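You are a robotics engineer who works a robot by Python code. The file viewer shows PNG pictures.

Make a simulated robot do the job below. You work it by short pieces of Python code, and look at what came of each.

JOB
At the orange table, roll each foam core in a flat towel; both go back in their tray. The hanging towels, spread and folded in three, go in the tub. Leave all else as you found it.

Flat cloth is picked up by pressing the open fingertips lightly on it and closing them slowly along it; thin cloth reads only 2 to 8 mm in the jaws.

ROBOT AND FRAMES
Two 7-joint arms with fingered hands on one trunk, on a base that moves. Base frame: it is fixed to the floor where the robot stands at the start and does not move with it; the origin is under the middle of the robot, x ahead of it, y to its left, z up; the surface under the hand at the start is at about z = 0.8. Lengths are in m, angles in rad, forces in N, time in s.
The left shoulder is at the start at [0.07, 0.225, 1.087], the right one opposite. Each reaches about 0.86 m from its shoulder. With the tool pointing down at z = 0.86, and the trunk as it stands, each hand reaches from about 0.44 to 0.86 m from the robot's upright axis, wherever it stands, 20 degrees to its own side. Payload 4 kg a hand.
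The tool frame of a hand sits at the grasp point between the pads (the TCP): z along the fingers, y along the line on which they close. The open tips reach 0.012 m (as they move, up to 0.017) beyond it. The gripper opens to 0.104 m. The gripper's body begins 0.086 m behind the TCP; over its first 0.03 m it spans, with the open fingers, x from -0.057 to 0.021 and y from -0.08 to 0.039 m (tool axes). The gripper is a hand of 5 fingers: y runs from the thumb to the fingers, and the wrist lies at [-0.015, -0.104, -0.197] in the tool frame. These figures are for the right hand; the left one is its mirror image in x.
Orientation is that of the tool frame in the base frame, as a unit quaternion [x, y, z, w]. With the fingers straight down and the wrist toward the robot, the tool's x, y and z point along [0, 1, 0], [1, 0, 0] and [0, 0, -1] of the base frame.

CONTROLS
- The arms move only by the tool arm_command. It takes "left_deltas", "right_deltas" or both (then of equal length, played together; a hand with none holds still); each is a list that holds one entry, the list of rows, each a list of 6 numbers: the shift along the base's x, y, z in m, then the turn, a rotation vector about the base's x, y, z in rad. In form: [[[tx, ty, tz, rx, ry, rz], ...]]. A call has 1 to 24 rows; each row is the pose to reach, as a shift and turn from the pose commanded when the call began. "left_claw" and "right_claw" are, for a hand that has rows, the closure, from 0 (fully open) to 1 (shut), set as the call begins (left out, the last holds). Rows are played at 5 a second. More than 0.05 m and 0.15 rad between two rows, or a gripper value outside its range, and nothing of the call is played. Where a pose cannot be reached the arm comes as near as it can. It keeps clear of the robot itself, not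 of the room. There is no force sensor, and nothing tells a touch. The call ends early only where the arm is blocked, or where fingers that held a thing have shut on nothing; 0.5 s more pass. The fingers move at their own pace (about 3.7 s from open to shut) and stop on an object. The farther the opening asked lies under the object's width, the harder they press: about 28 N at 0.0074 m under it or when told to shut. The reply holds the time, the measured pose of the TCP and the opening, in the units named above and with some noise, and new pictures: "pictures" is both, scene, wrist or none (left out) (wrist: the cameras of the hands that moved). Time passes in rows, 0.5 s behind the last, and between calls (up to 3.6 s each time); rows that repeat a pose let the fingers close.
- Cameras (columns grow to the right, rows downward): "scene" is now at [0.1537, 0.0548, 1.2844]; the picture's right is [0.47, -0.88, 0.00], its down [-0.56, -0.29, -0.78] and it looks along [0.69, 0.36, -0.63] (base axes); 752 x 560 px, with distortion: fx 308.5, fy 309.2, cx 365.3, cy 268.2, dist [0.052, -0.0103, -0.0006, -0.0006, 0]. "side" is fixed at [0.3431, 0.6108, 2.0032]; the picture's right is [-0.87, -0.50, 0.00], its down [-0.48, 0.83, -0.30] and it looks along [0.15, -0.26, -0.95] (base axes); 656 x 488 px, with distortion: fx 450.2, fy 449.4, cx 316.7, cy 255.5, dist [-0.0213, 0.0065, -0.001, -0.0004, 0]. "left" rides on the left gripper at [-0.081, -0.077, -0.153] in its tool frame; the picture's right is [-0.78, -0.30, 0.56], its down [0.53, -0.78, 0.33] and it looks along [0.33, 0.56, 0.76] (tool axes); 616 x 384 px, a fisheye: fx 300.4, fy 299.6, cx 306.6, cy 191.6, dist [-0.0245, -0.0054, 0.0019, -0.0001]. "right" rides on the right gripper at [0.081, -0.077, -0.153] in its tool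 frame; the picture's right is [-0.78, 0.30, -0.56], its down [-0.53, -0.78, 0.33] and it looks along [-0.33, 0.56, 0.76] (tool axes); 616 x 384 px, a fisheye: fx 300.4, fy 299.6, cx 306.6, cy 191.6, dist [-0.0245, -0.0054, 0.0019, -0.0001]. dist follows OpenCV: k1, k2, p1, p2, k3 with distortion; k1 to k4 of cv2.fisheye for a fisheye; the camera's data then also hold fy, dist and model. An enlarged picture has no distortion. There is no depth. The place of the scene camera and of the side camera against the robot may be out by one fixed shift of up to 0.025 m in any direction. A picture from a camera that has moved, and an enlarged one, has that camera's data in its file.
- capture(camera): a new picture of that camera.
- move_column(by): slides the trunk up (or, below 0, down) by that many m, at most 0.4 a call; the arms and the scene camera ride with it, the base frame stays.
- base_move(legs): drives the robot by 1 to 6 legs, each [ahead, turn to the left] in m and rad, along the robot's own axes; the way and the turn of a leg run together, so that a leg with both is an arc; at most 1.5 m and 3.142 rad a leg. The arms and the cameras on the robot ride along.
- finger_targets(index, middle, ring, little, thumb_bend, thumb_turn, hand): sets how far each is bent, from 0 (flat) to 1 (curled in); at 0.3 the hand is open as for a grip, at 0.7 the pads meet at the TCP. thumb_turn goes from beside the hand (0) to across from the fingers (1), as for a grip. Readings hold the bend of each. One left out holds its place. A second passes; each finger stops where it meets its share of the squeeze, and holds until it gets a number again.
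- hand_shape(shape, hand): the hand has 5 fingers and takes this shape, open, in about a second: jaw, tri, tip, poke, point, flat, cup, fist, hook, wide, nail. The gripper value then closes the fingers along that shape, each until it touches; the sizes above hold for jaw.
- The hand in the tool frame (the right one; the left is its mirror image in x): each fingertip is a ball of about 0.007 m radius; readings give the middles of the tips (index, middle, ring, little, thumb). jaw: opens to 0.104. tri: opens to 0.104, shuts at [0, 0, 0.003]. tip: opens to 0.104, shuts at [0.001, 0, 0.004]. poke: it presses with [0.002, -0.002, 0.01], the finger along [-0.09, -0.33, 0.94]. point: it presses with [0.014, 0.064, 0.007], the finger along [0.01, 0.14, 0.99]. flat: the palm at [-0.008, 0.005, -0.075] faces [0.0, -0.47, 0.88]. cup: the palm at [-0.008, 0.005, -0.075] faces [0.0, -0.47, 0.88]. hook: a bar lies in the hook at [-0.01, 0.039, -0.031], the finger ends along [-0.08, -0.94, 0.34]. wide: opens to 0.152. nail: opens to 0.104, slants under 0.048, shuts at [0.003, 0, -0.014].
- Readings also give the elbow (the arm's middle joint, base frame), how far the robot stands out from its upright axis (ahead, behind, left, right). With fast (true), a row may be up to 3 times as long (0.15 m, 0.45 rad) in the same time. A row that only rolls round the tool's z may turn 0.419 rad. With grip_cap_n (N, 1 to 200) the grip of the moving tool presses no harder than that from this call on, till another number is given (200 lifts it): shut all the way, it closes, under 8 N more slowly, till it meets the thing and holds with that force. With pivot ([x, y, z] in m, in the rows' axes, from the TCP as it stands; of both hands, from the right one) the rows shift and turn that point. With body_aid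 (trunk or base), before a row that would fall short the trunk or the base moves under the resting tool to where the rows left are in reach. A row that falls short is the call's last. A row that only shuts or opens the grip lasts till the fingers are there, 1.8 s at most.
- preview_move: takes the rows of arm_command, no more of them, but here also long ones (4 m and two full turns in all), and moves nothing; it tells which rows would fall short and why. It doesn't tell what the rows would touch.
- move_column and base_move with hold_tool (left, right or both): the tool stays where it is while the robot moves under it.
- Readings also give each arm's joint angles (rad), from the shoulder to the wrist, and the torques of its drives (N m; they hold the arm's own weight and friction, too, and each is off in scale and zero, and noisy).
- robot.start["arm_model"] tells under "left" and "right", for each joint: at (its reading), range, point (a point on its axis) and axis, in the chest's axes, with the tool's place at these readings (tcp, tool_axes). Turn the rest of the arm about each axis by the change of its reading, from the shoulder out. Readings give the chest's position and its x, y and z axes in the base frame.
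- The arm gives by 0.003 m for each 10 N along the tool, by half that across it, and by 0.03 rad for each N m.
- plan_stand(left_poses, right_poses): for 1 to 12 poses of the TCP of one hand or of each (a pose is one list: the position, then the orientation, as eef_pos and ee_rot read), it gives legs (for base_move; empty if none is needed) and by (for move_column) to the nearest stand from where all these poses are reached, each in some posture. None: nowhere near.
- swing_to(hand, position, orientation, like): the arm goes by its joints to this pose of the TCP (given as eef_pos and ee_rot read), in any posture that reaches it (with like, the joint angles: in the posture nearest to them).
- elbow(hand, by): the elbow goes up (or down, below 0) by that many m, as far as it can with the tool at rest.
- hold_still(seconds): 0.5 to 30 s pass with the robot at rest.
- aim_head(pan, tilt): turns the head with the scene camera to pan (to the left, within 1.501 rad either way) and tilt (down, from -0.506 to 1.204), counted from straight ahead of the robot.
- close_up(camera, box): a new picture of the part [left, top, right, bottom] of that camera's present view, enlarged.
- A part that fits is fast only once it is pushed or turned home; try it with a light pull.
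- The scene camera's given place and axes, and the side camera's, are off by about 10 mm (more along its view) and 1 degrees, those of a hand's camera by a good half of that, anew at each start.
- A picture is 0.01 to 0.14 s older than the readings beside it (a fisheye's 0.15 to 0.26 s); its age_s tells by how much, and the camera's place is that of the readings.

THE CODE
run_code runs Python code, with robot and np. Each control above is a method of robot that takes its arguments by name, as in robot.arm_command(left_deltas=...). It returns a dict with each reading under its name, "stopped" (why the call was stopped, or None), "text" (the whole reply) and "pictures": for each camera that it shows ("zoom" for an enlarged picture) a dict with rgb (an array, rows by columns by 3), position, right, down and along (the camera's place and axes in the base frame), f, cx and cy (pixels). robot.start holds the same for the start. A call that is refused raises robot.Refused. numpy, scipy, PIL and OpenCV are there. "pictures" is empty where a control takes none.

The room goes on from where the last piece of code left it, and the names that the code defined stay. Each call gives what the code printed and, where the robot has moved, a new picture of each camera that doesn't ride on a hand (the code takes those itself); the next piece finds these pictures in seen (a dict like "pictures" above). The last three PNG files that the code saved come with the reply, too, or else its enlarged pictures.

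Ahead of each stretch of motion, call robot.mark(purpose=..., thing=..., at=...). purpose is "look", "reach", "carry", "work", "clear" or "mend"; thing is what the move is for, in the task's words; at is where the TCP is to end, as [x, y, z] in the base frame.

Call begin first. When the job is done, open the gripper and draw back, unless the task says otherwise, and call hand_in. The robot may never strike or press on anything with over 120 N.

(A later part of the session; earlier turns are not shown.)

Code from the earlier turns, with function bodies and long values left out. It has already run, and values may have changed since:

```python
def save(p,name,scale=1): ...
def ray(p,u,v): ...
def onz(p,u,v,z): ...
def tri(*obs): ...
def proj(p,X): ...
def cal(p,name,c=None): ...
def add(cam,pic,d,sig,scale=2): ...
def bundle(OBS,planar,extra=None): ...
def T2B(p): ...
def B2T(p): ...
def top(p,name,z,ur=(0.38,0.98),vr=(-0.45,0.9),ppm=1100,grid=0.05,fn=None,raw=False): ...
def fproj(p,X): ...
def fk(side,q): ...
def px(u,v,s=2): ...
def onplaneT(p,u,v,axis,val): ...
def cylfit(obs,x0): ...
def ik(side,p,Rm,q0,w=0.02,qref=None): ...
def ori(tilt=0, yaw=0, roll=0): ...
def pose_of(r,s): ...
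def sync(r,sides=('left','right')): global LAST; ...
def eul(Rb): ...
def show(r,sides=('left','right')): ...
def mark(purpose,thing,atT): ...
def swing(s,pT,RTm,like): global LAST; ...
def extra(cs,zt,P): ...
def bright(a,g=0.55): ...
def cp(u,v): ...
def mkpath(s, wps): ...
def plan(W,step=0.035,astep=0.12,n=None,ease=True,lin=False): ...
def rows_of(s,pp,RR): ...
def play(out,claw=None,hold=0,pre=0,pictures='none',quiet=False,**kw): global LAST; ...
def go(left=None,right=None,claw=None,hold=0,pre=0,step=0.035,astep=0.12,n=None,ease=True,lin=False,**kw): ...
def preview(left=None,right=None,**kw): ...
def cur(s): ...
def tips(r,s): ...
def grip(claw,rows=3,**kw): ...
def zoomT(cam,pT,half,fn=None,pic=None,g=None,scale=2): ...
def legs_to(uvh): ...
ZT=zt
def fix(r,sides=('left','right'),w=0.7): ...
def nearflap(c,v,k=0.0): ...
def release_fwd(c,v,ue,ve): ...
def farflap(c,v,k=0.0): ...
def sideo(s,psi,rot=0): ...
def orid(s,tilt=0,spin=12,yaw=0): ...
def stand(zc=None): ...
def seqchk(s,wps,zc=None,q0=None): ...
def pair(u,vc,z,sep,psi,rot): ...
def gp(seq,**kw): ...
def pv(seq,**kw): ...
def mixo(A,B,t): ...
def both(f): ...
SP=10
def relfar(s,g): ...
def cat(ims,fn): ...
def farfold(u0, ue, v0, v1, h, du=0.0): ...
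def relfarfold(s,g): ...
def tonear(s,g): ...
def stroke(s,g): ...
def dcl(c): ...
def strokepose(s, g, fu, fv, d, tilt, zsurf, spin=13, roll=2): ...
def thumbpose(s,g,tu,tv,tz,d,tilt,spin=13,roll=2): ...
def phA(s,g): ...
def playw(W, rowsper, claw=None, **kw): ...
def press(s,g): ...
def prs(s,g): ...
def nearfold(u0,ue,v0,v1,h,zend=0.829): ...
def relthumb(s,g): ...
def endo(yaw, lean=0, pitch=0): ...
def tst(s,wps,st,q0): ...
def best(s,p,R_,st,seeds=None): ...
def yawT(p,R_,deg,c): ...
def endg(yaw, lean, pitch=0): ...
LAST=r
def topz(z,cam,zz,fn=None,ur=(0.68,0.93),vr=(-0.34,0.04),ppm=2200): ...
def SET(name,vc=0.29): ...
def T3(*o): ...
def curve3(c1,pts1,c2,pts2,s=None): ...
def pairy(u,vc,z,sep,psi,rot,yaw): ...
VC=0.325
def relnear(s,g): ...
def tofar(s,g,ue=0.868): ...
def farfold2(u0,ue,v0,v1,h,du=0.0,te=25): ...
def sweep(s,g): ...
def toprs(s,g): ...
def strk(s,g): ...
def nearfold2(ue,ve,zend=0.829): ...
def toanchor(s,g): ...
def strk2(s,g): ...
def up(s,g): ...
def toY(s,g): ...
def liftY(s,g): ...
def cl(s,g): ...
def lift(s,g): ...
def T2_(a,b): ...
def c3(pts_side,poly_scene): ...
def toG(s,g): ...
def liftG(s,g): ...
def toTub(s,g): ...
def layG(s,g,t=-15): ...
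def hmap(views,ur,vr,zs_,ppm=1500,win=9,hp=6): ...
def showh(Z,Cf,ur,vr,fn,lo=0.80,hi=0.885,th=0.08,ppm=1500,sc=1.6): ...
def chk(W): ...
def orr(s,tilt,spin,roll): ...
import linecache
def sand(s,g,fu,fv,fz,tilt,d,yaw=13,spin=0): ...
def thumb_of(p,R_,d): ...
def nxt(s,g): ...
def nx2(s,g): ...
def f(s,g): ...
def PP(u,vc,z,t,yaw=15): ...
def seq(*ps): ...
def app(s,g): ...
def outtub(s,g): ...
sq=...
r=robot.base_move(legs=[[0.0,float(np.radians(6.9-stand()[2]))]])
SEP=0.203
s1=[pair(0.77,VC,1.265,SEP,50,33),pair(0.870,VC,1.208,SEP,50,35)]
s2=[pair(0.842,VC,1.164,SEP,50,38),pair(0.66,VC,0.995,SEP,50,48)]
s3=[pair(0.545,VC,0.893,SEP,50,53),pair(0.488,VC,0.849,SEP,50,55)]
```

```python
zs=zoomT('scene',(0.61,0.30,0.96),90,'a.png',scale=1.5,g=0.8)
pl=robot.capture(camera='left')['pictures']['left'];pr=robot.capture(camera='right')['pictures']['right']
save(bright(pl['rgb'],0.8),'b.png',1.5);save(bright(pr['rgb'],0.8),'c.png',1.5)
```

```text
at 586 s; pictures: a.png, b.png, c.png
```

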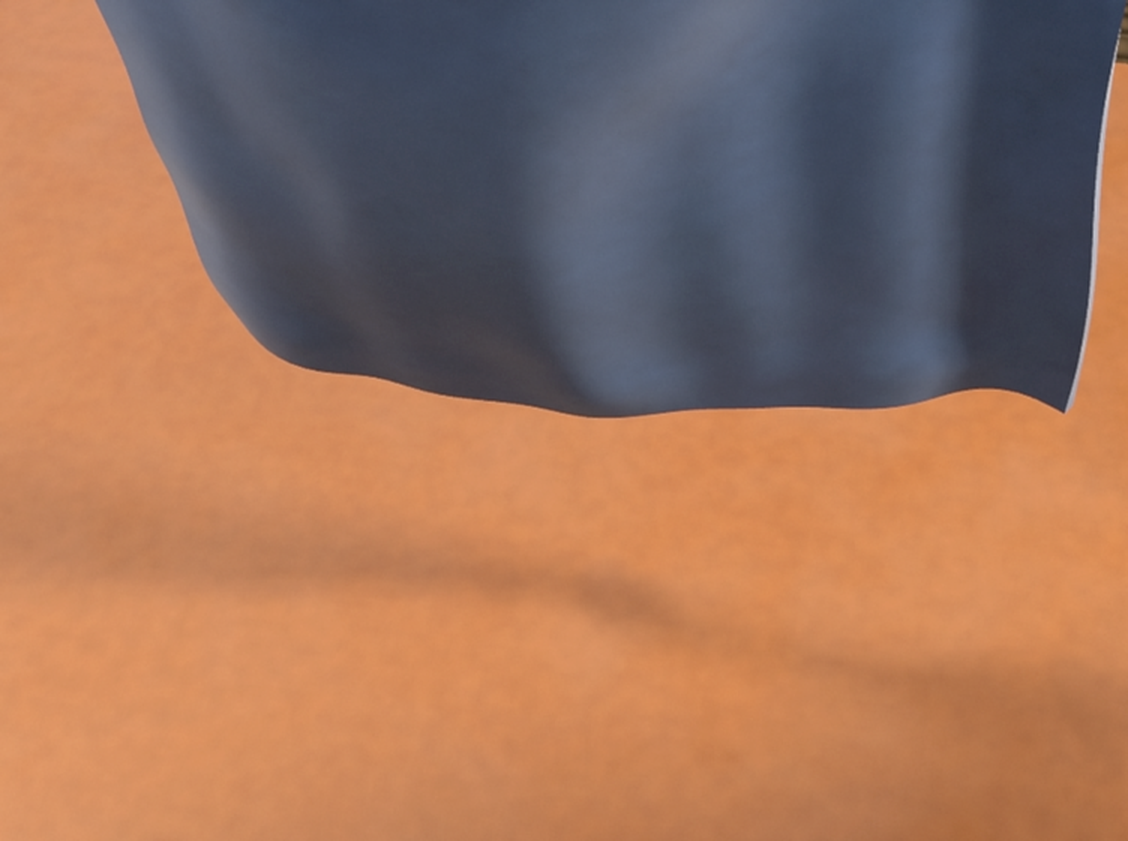

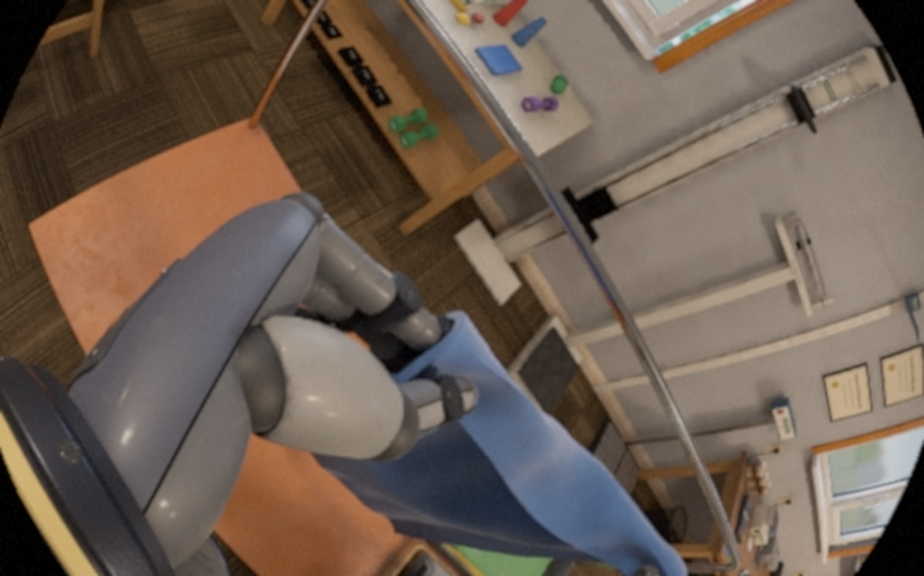

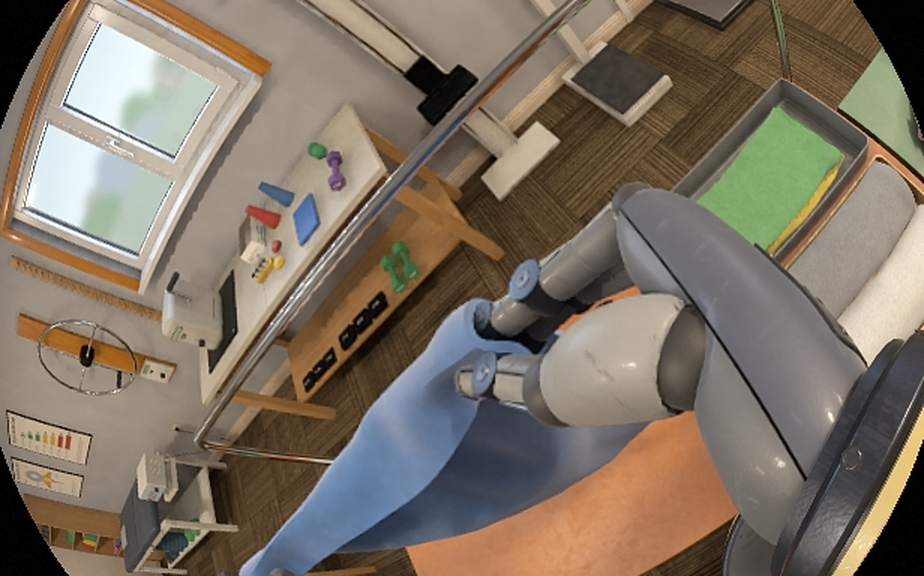

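```python
k=1.5
S2=cal(zs,'scene');L2=cal(pl,'left')
print(T3((S2,1067,412),(L2,396,533)))
for p in ((300,368),(610,417),(880,408),(1067,412)): print(p,[onplaneT(S2,p[0]/k,p[1]/k,0,u).round(3) for u in (0.60,0.615,0.63)])
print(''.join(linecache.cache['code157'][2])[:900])
```

```text
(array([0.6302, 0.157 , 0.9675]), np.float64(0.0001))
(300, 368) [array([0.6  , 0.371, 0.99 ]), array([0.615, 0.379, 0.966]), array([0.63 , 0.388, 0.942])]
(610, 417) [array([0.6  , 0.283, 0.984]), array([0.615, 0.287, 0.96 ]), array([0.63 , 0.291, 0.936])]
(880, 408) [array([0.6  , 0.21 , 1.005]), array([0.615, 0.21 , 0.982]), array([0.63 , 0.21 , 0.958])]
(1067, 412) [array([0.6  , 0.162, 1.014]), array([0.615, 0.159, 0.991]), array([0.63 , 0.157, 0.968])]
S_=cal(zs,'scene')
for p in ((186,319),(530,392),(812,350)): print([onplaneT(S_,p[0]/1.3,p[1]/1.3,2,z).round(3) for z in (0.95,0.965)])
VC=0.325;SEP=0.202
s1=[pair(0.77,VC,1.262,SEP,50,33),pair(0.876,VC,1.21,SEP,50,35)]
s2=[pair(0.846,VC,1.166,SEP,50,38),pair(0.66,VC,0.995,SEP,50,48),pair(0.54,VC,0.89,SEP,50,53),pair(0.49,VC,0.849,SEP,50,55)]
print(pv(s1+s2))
at 586 s; pictures: none, as the robot has not moved
```

```python
mark('carry','blue towel',(0.868,VC-SEP/2,1.21))
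r=gp([pair(0.77,VC,1.265,SEP,50,33),pair(0.870,VC,1.210,SEP,50,35)],step=0.03,hold=1)
zs=zoomT('scene',(0.89,VC,0.83),75,'a.png',scale=1.5,g=0.85)
zd=zoomT('side',(0.89,VC,0.85),75,'b.png',scale=1.5,g=0.9)
```

```text
note: ["left joints allow a turn about the tool's z of: [1.047, -1.396]", "right joints allow a turn about the tool's z of: [1.745, -1.745]"]
rows 14
t 589.4 stopped None chest [0.0954, 0.2176, 1.2519]
  left T [0.8708 0.4257 1.2098] tilt/yaw/roll [-49.7  89.6 -55.3] err [ 0.0008 -0.0008 -0.0002] open 0.0 
    q [1.175, 0.527, -0.661, 1.412, 0.897, -1.18, 1.864] tq [18.7, 1.71, 5.65, 3.87, -0.22, 0.93, 0.02] elbowT [0.44 0.6  1.15]
  right T [0.8705 0.2225 1.2096] tilt/yaw/roll [-50.7 -90.4  55.2] err [ 0.0005 -0.001  -0.0004] open 0.0 
    q [1.429, 0.483, -1.175, 1.59, 0.684, -1.262, 2.635] tq [17.55, 0.74, 6.66, 1.83, -0.68, 0.37, -0.12] elbowT [ 0.56 -0.13  1.22]
at 592 s; pictures: scene, side, a.png, b.png
```

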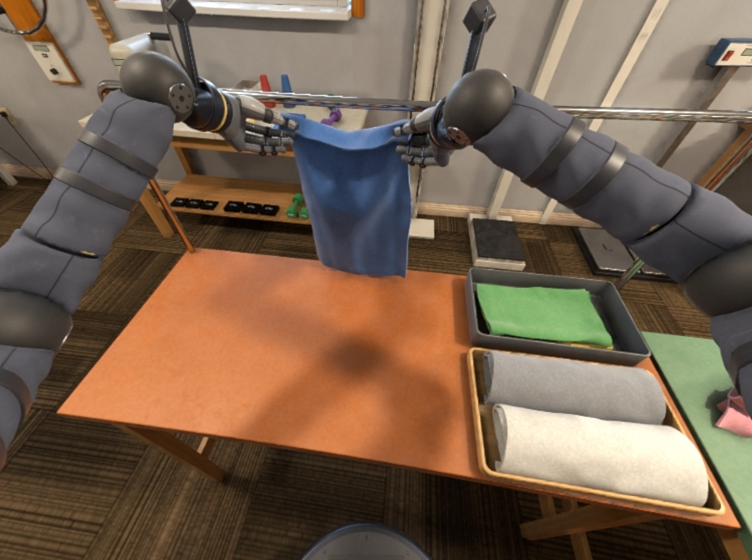

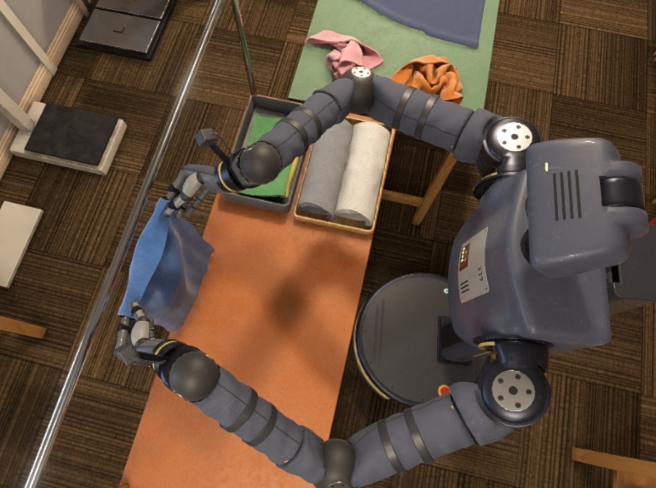

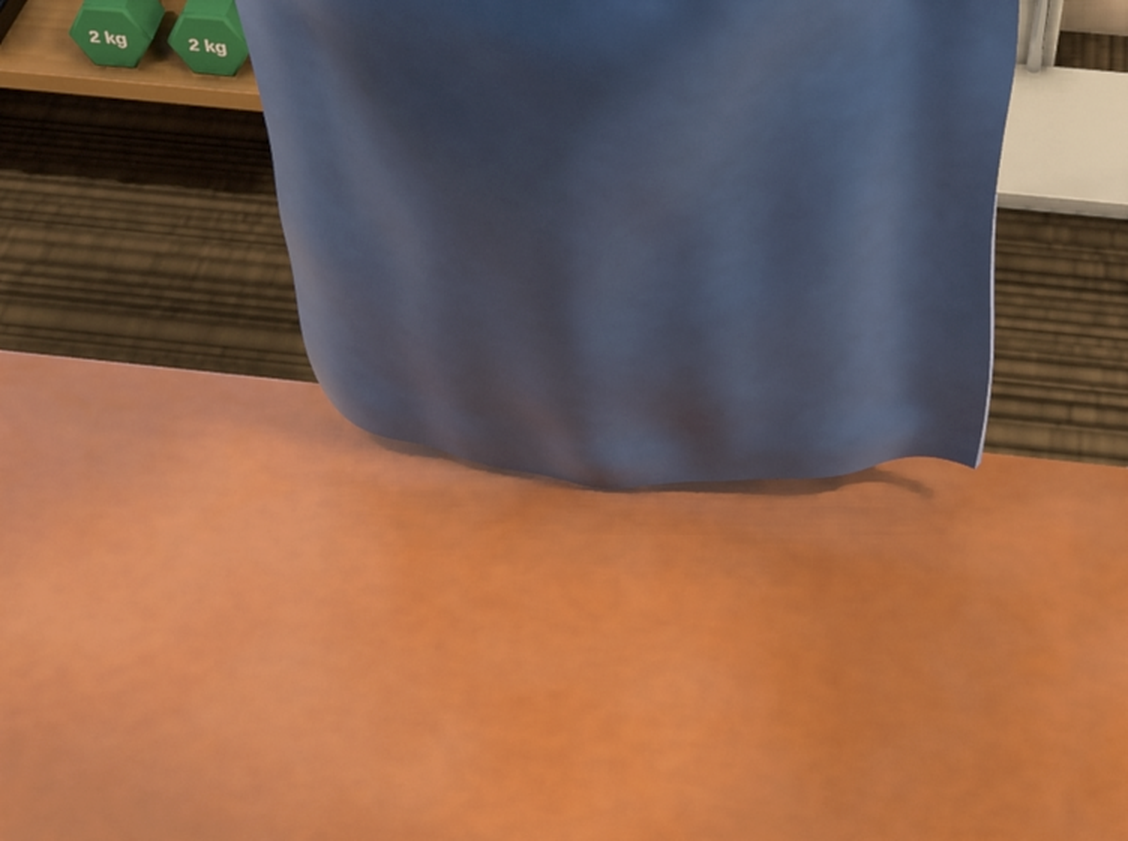

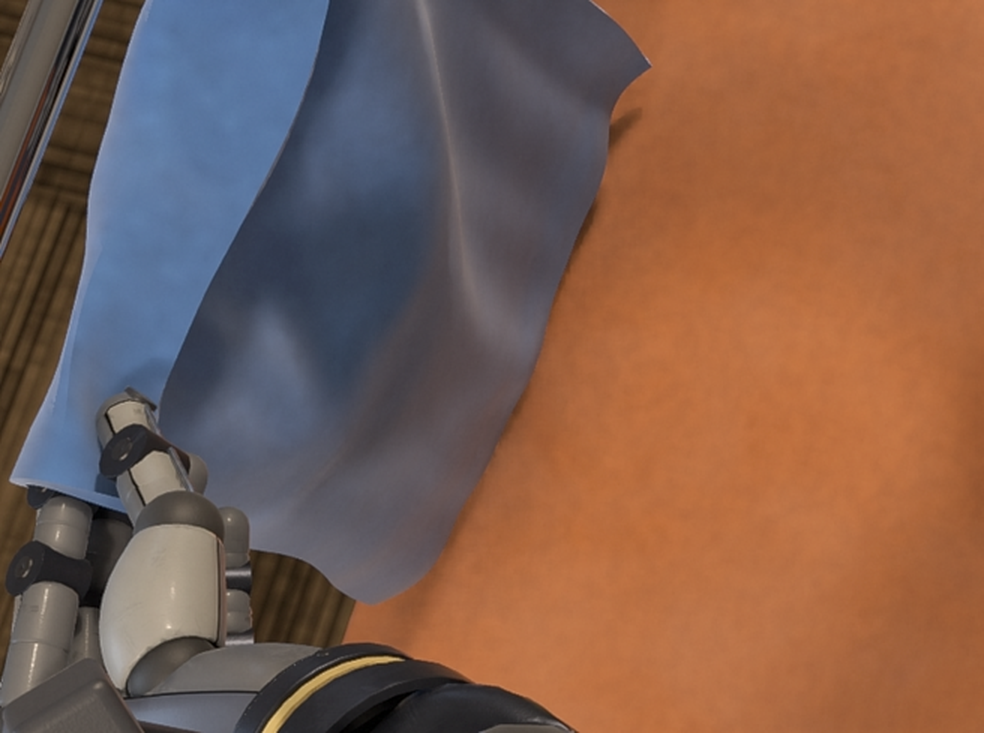

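```python
k=1.5
S2=cal(zs,'scene');D2=cal(zd,'side')
print(T3((S2,978,467),(D2,651,66)),T3((S2,335,405),(D2,370,604)),T3((S2,615,487),(D2,530,380)))
VC2=0.319
mark('work','blue towel, spread it on the table',(0.488,VC2-SEP/2,0.849))
r=gp([pair(0.843,VC,1.176,SEP,50,38),pair(0.80,VC-0.002,1.127,SEP,50,41),pair(0.66,VC2,0.995,SEP,50,48)],step=0.03)
zs=zoomT('scene',(0.84,VC,0.83),90,'a.png',scale=1.5,g=0.85)
zd=zoomT('side',(0.80,VC,0.85),95,'b.png',scale=1.5,g=0.9)
```

```text
(array([0.8674, 0.1822, 0.8538]), np.float64(0.0051)) (array([0.928 , 0.4248, 0.7906]), np.float64(0.001)) (array([0.895 , 0.3137, 0.7925]), np.float64(0.0047))
note: ["left joints allow a turn about the tool's z of: [6.283, -1.396]", "right joints allow a turn about the tool's z of: [0.873, -4.363]"]
rows 13
t 594.7 stopped None chest [0.0954, 0.2175, 1.251]
  left T [0.66   0.42   0.9945] tilt/yaw/roll [-50.2  90.2 -41.9] err [-0.     -0.0005 -0.0005] open 0.0 
    q [0.496, 0.953, -0.654, 2.115, 0.785, -1.077, 2.232] tq [10.86, 6.62, 6.12, 3.33, -0.21, 0.67, -0.06] elbowT [0.27 0.69 1.08]
  right T [0.66   0.2169 0.9949] tilt/yaw/roll [-50.4 -90.2  42. ] err [ 0.     -0.0006 -0.0001] open 0.0 
    q [0.572, 0.454, -0.911, 2.197, 0.202, -1.604, 2.679] tq [10.23, 0.64, 3.66, 4.28, -0.68, 0.22, -0.04] elbowT [ 0.44 -0.14  1.  ]
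at 595 s; pictures: scene, side, a.png, b.png
```

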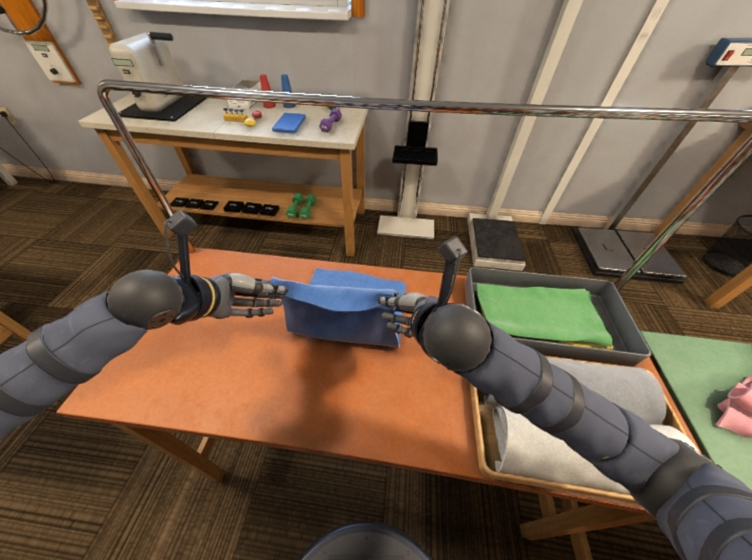

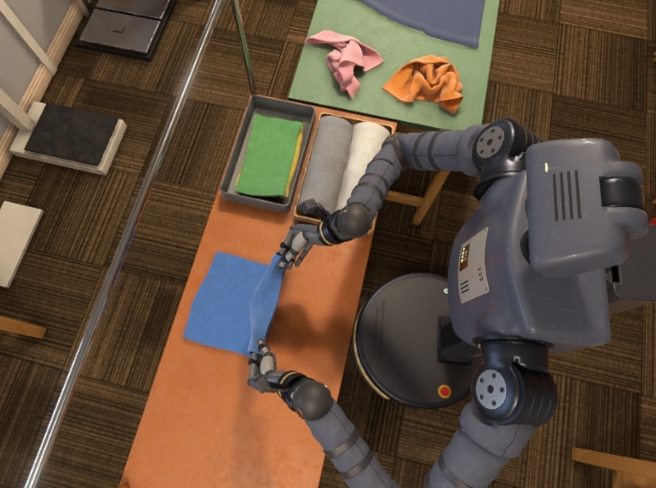

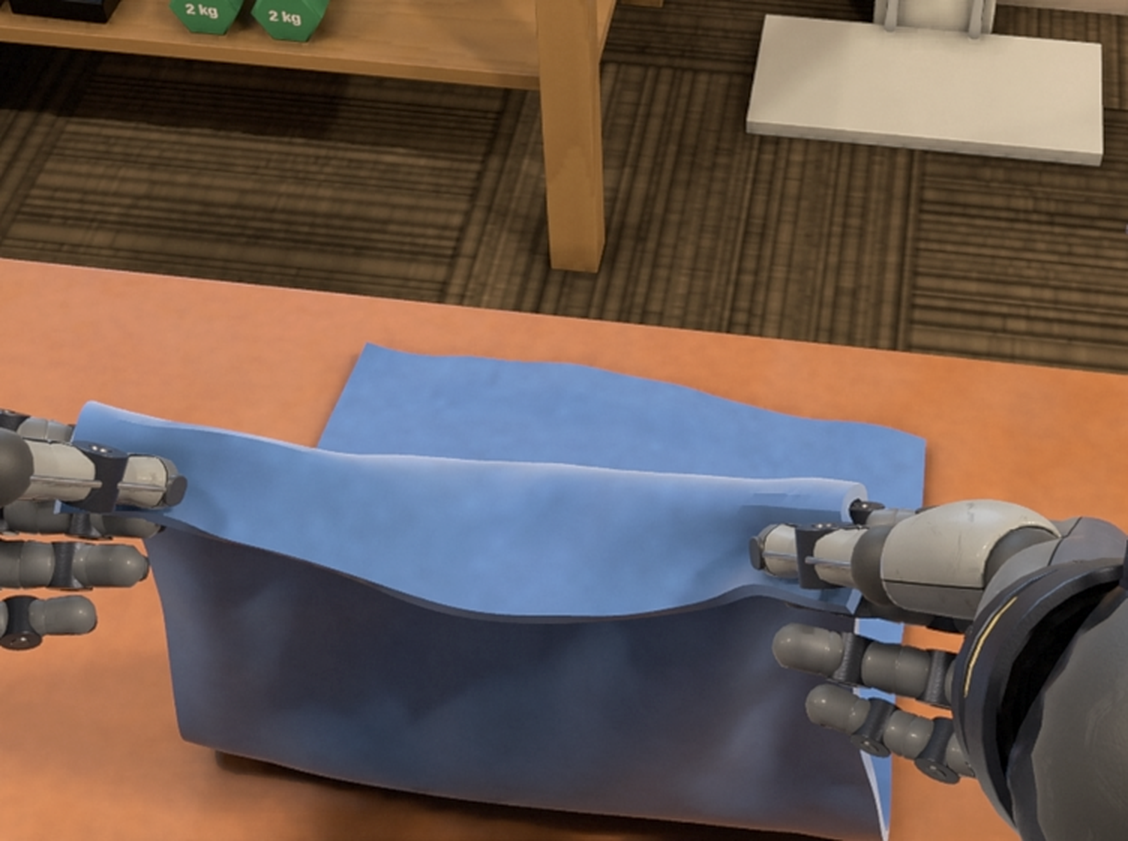

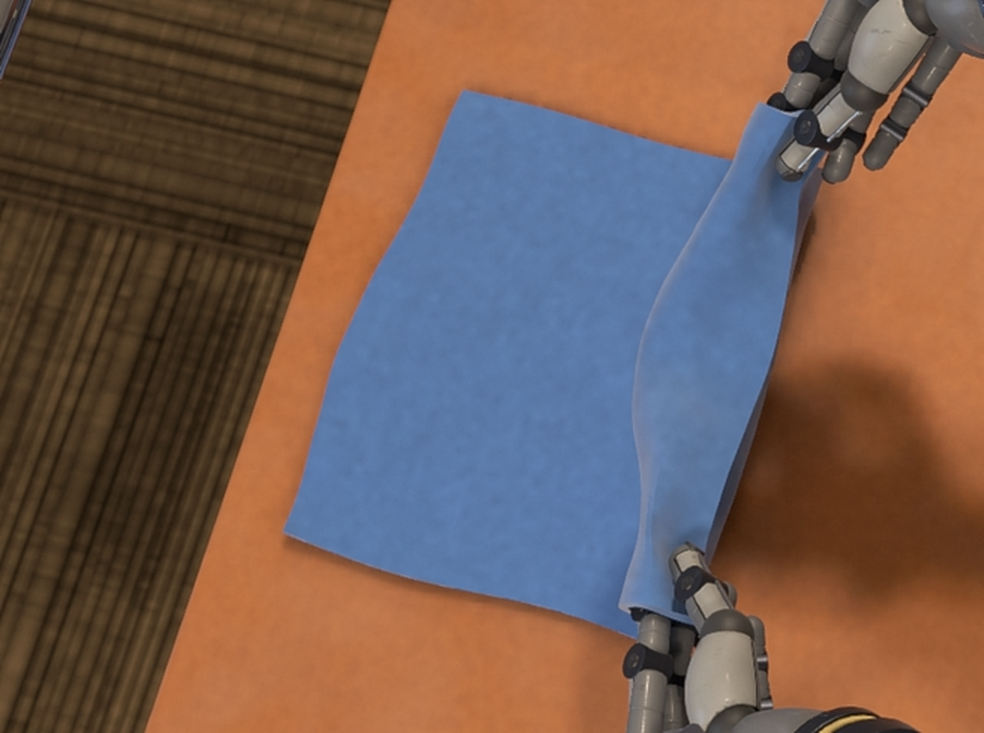

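```python
D2=cal(zd,'side')
for p in ((286,533),(464,91),(632,634),(732,160),(335,360)): print(p,onplaneT(D2,p[0]/k,p[1]/k,2,ZT+0.004).round(3))
top(zd,'side',ZT+0.003,ur=(0.60,0.95),vr=(0.1,0.55),ppm=1600,grid=0.02,fn='t.png')
```

```text
(286, 533) [0.892 0.428 0.804]
(464, 91) [0.874 0.175 0.804]
(632, 634) [0.703 0.436 0.804]
(732, 160) [0.72  0.179 0.804]
(335, 360) [0.896 0.335 0.804]
at 595 s; pictures: t.png
```

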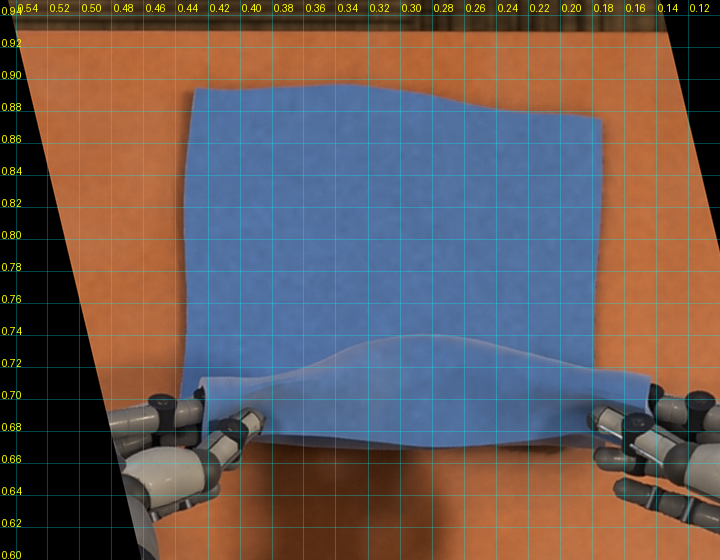

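```python
VC2=0.317
s3=[pair(0.545,VC2,0.893,SEP,50,53),pair(0.487,VC2,0.849,SEP,50,55)]
r=gp(s3,step=0.025,pictures='wrist')
zd=zoomT('side',(0.67,VC2,0.80),125)
top(zd,'side',ZT+0.003,ur=(0.40,0.95),vr=(0.08,0.56),ppm=1600,grid=0.02,fn='t.png')
save(bright(r['pictures']['left']['rgb'],0.9),'a.png',1.5);save(bright(r['pictures']['right']['rgb'],0.9),'b.png',1.5)
```

```text
note: ["left joints allow a turn about the tool's z of: [6.283, -2.618]", "right joints allow a turn about the tool's z of: [1.396, -6.283]"]
rows 12
t 598.3 stopped None chest [0.0953, 0.2175, 1.2514]
  left T [0.4875 0.4175 0.8492] tilt/yaw/roll [-50.   90.1 -35.2] err [ 0.0005 -0.001   0.0002] open 0.0 
    q [-0.176, 1.152, -0.653, 2.279, 0.293, -0.742, 2.525] tq [3.2, 8.86, 3.98, 5.39, -0.37, 0.6, 0.02] elbowT [0.14 0.71 1.1 ]
  right T [0.4871 0.2145 0.8489] tilt/yaw/roll [-50.1 -90.   34.9] err [ 0.0001 -0.001  -0.0001] open 0.0 
    q [-0.141, 0.394, -0.948, 2.26, -0.33, -1.381, 2.637] tq [1.84, 0.64, -0.21, 6.61, -0.56, 0.42, -0.03] elbowT [ 0.23 -0.15  0.94]
at 598 s; pictures: scene, side, t.png, a.png, b.png
```

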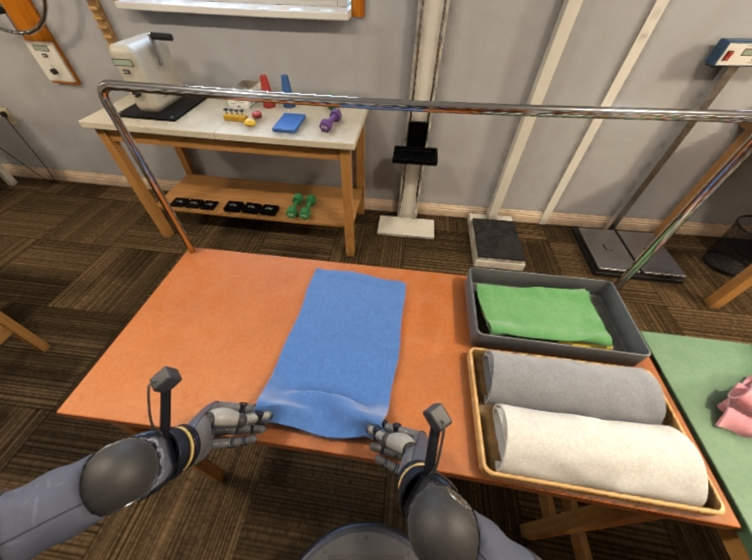

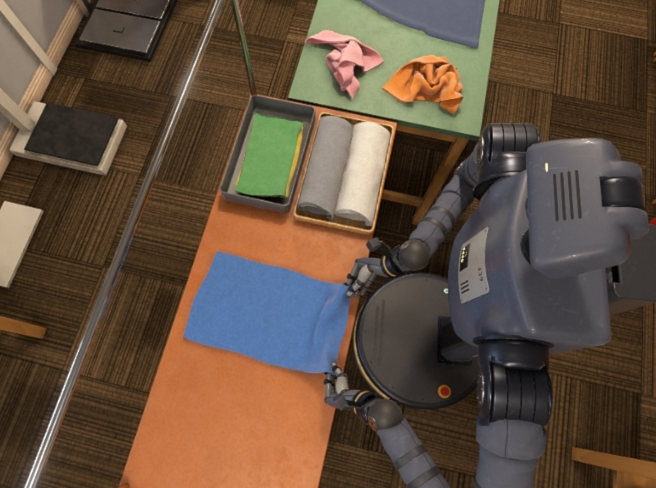

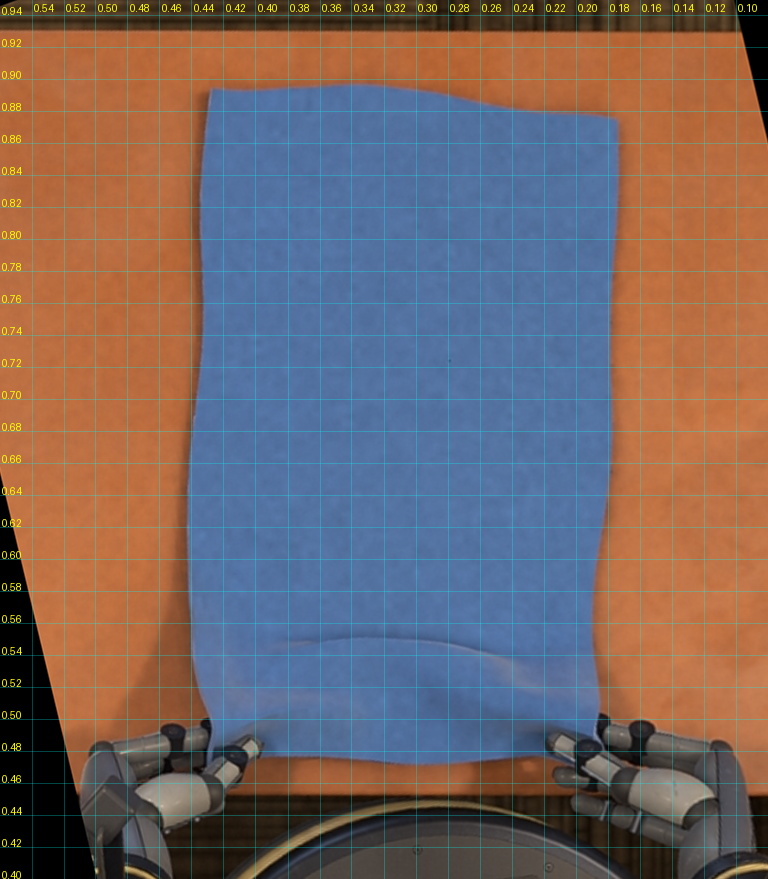

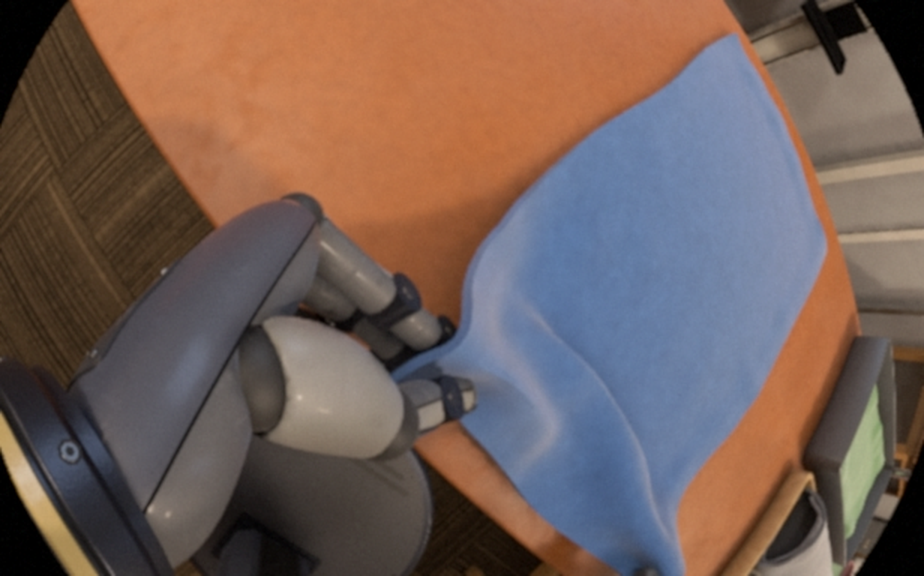

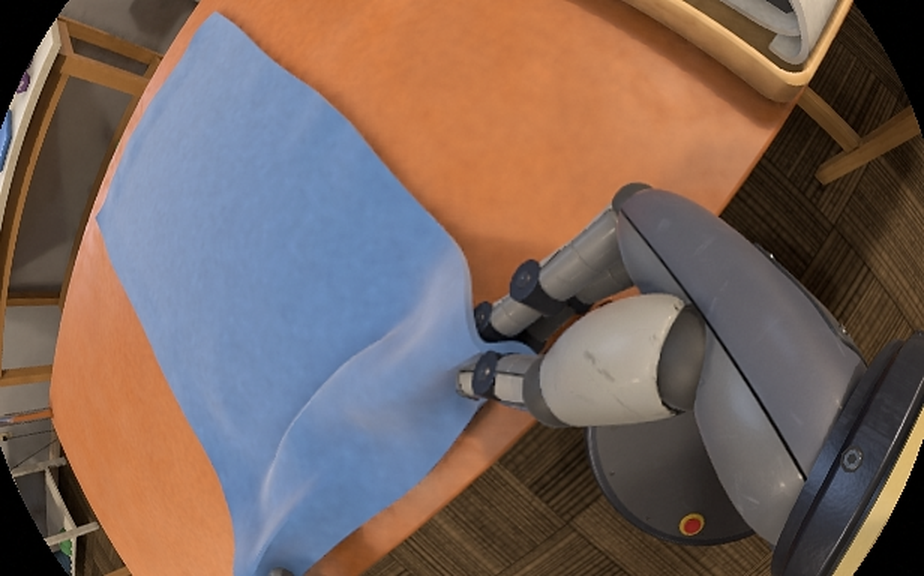

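```python
hs=0.104;vt=0.302
UF={'left':0.861,'right':0.846}
def tofar2(s,g):
    p,R_=cur(s);E=orid(s,4,SP);ue=UF[s]
    return [((p[0]+0.075,0.312+g*(hs+0.062),0.895),mixo(R_,E,0.25)),((0.70,vt+g*(hs+0.03),0.90),mixo(R_,E,0.8)),((ue-0.018,vt+g*hs,0.86),E),((ue-0.002,vt+g*hs,0.833),E)]
if chk(both(lambda s,g:relnear(s,g)+tofar2(s,g)+[((UF[s],vt+g*hs,0.812),orid(s,1,SP))])):
    W=both(relnear)
    mark('clear','blue towel, near corners',W['right'][-1][0])
    r=go(**W,claw={'left':0.68,'right':0.68},pre=3,n=3,ease=False)
    if not r['stopped']:
        mark('reach','blue towel, far edge',(UF['right'],vt-hs,0.8125))
        r=go(**both(tofar2),step=0.04,astep=0.135,pictures='wrist')
        zd=zoomT('side',(0.68,0.31,0.80),125)
        top(zd,'side',ZT+0.003,ur=(0.40,0.95),vr=(0.08,0.56),ppm=1600,grid=0.02,fn='t.png')
        i1=top(r['pictures']['left'],'left',ZT+0.0035,ur=(0.79,0.93),vr=(0.30,0.47),ppm=4000,grid=0.01)
        i2=top(r['pictures']['right'],'right',ZT+0.0035,ur=(0.79,0.93),vr=(0.13,0.30),ppm=4000,grid=0.01)
        cat([i1,i2],'w.png')
        print(tips(r,'left').round(4));print(tips(r,'right').round(4))
```

```text
21 ['every row is in reach']
note: ["left joints allow a turn about the tool's z of: [6.283, -2.618]", "right joints allow a turn about the tool's z of: [1.396, -4.363]"]
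rows 6
t 600.8 stopped None chest [0.0949, 0.2174, 1.2515]
  left T [0.4914 0.4698 0.8576] tilt/yaw/roll [-50.   90.1 -35.2] err [ 0.0004 -0.0007  0.0006] open 0.0344 
    q [-0.213, 1.335, -0.599, 2.225, 0.403, -0.557, 2.543] tq [4.69, 10.62, 4.72, 4.24, -0.18, 0.42, 0.0] elbowT [0.15 0.73 1.16]
  right T [0.4913 0.1626 0.8572] tilt/yaw/roll [-50.  -89.9  34.9] err [ 0.0003 -0.0009  0.0002] open 0.0353 
    q [-0.209, 0.55, -0.833, 2.363, -0.232, -1.318, 2.623] tq [1.44, 2.37, 0.57, 6.94, -0.54, 0.23, -0.14] elbowT [ 0.22 -0.2   0.97]
note: ["left joints allow a turn about the tool's z of: [0.524, -1.222]", "right joints allow a turn about the tool's z of: [1.047, -1.222]"]
rows 17
t 604.6 stopped None chest [0.0955, 0.2175, 1.2525]
  left T [0.8588 0.405  0.833 ] tilt/yaw/roll [ 3.7 -9.9  0.7] err [-0.0002 -0.001   0.    ] open 0.0344 
    q [1.005, 0.295, -1.133, 0.853, 0.803, -0.705, 0.286] tq [18.67, 0.76, 4.44, 3.96, -0.19, 0.87, 0.04] elbowT [0.45 0.53 1.09]
  right T [0.844  0.1969 0.8325] tilt/yaw/roll [ 3.8  9.8 -0.5] err [ 0.     -0.0011 -0.0005] open 0.0353 
    q [0.93, 0.253, -1.155, 1.098, 0.379, -0.969, 0.897] tq [16.42, 0.09, 4.31, 4.47, -0.59, 0.33, 0.04] elbowT [ 0.52 -0.06  1.06]
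[[0.8811 0.3954 0.8303]
 [0.8845 0.4115 0.8309]
 [0.8868 0.4273 0.8349]
 [0.8917 0.4422 0.8469]
 [0.8345 0.4092 0.8289]]
[[0.8669 0.2066 0.8299]
 [0.8699 0.1902 0.8304]
 [0.8717 0.1744 0.8333]
 [0.8757 0.1581 0.8458]
 [0.8201 0.1922 0.8273]]
at 605 s; pictures: scene, side, t.png, w.png
```

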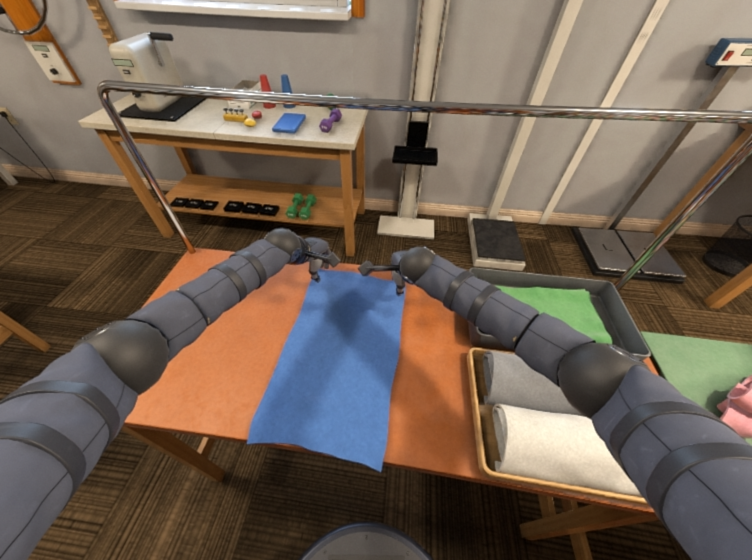

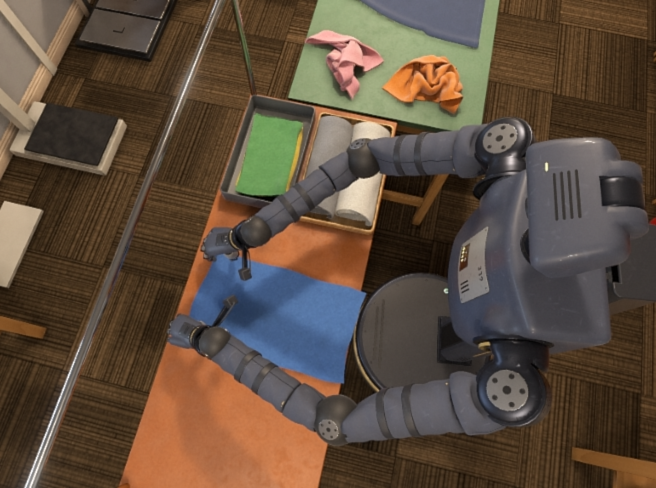

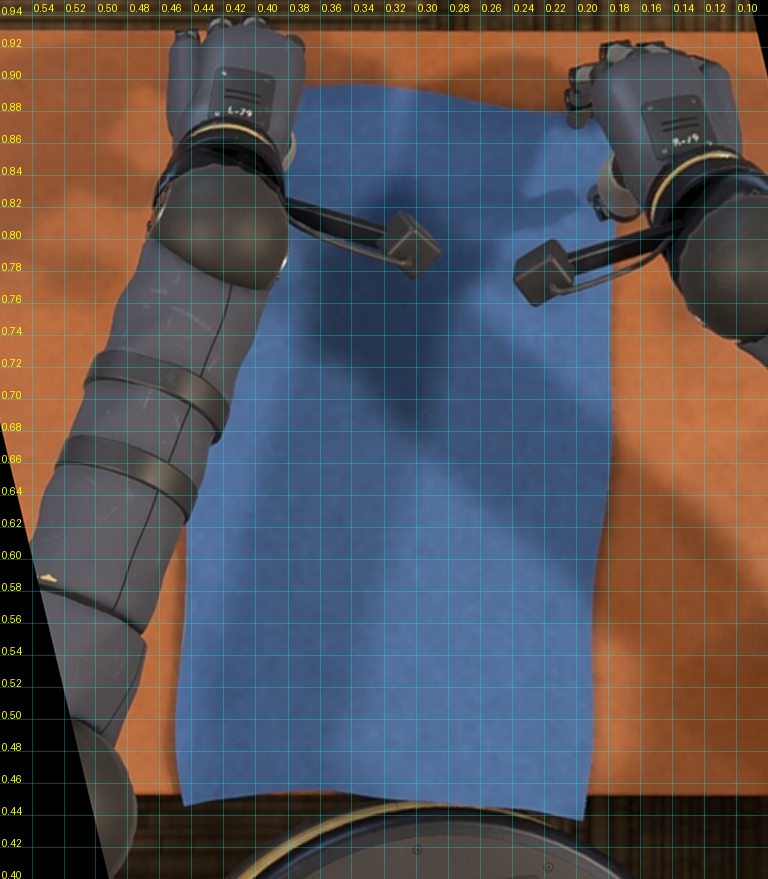

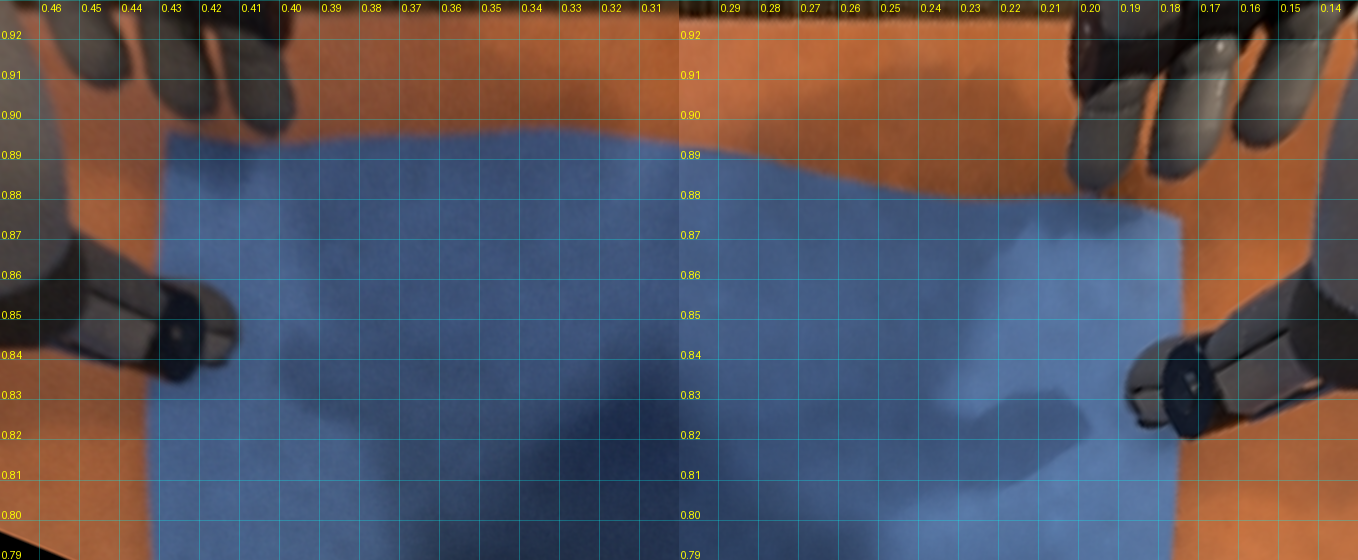

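```python
fix(LAST)
UF={'left':0.8625,'right':0.8475}
r=go(**both(lambda s,g:[((UF[s],vt+g*hs,ZT+0.012),orid(s,1,SP))]),n=3,ease=False)
print(tips(r,'left').round(4));print(tips(r,'right').round(4))
if not r['stopped']:
    r=go(**both(lambda s,g:[((UF[s]-0.002,vt+g*(hs+0.002),ZT+0.0115),orid(s,1,SP))]),claw={'left':1,'right':1},n=6,hold=1,ease=False,lin=True,pictures='wrist',grip_cap_n=12)
    print(r['left_bend'],r['right_bend'])
    zl=zoomT('left',(UF['left'],vt+hs,0.815),70,'a.png',scale=1,g=1.1)
    zr=zoomT('right',(UF['right'],vt-hs,0.815),70,'b.png',scale=1,g=1.1)
    zd=zoomT('side',(0.68,0.31,0.80),125)
    top(zd,'side',ZT+0.003,ur=(0.40,0.95),vr=(0.08,0.56),ppm=1600,grid=0.02,fn='t.png')
```

```text
note: ["left joints allow a turn about the tool's z of: [0.175, -0.873]", "right joints allow a turn about the tool's z of: [0.873, -1.047]"]
rows 3
t 605.7 stopped None chest [0.0946, 0.2171, 1.2526]
  left T [0.8624 0.4054 0.8143] tilt/yaw/roll [  1.1 -10.    0.1] err [-0.0001 -0.0006  0.0019] open 0.0347 
    q [1.023, 0.215, -1.121, 0.674, 0.895, -0.681, 0.155] tq [17.53, 0.25, 2.84, 3.26, -0.18, 0.5, 0.02] elbowT [0.47 0.5  1.09]
  right T [0.8471 0.1983 0.8144] tilt/yaw/roll [1.1 9.8 0.2] err [-0.0004  0.0003  0.002 ] open 0.0353 
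    q [0.937, 0.206, -1.148, 0.976, 0.436, -0.925, 0.834] tq [15.39, -0.09, 3.14, 4.21, -0.37, 0.15, 0.01] elbowT [ 0.52 -0.05  1.07]
[[0.8846 0.3957 0.8107]
 [0.888  0.4119 0.811 ]
 [0.8906 0.4277 0.8148]
 [0.896  0.4426 0.8266]
 [0.838  0.4096 0.8113]]
[[0.8699 0.208  0.8107]
 [0.8729 0.1916 0.811 ]
 [0.8748 0.1758 0.8138]
 [0.8794 0.1595 0.8261]
 [0.823  0.1936 0.8103]]
note: ["left joints allow a turn about the tool's z of: [0.175, -1.047]", "right joints allow a turn about the tool's z of: [1.047, -1.047]"]
rows 7
t 608.8 stopped None chest [0.0946, 0.217, 1.2525]
  left T [0.8623 0.4063 0.8151] tilt/yaw/roll [  1.3 -10.    0.1] err [ 0.0018 -0.0017  0.0032] open 0.0 
    q [1.023, 0.22, -1.119, 0.682, 0.895, -0.681, 0.157] tq [16.5, 1.59, 2.76, 2.15, -0.24, 0.1, -0.13] elbowT [0.46 0.51 1.09]
  right T [0.8461 0.1969 0.8141] tilt/yaw/roll [1.2 9.8 0.2] err [0.0006 0.0009 0.0022] open 0.0087 
    q [0.932, 0.213, -1.147, 0.99, 0.433, -0.925, 0.84] tq [15.32, 0.82, 3.06, 3.07, -0.33, -0.21, -0.13] elbowT [ 0.52 -0.05  1.06]
[0.69, 0.7, 0.72, 0.72, 0.69, 1.0] [0.67, 0.69, 0.71, 0.7, 0.68, 1.0]
at 609 s; pictures: scene, side, a.png, b.png, t.png
```

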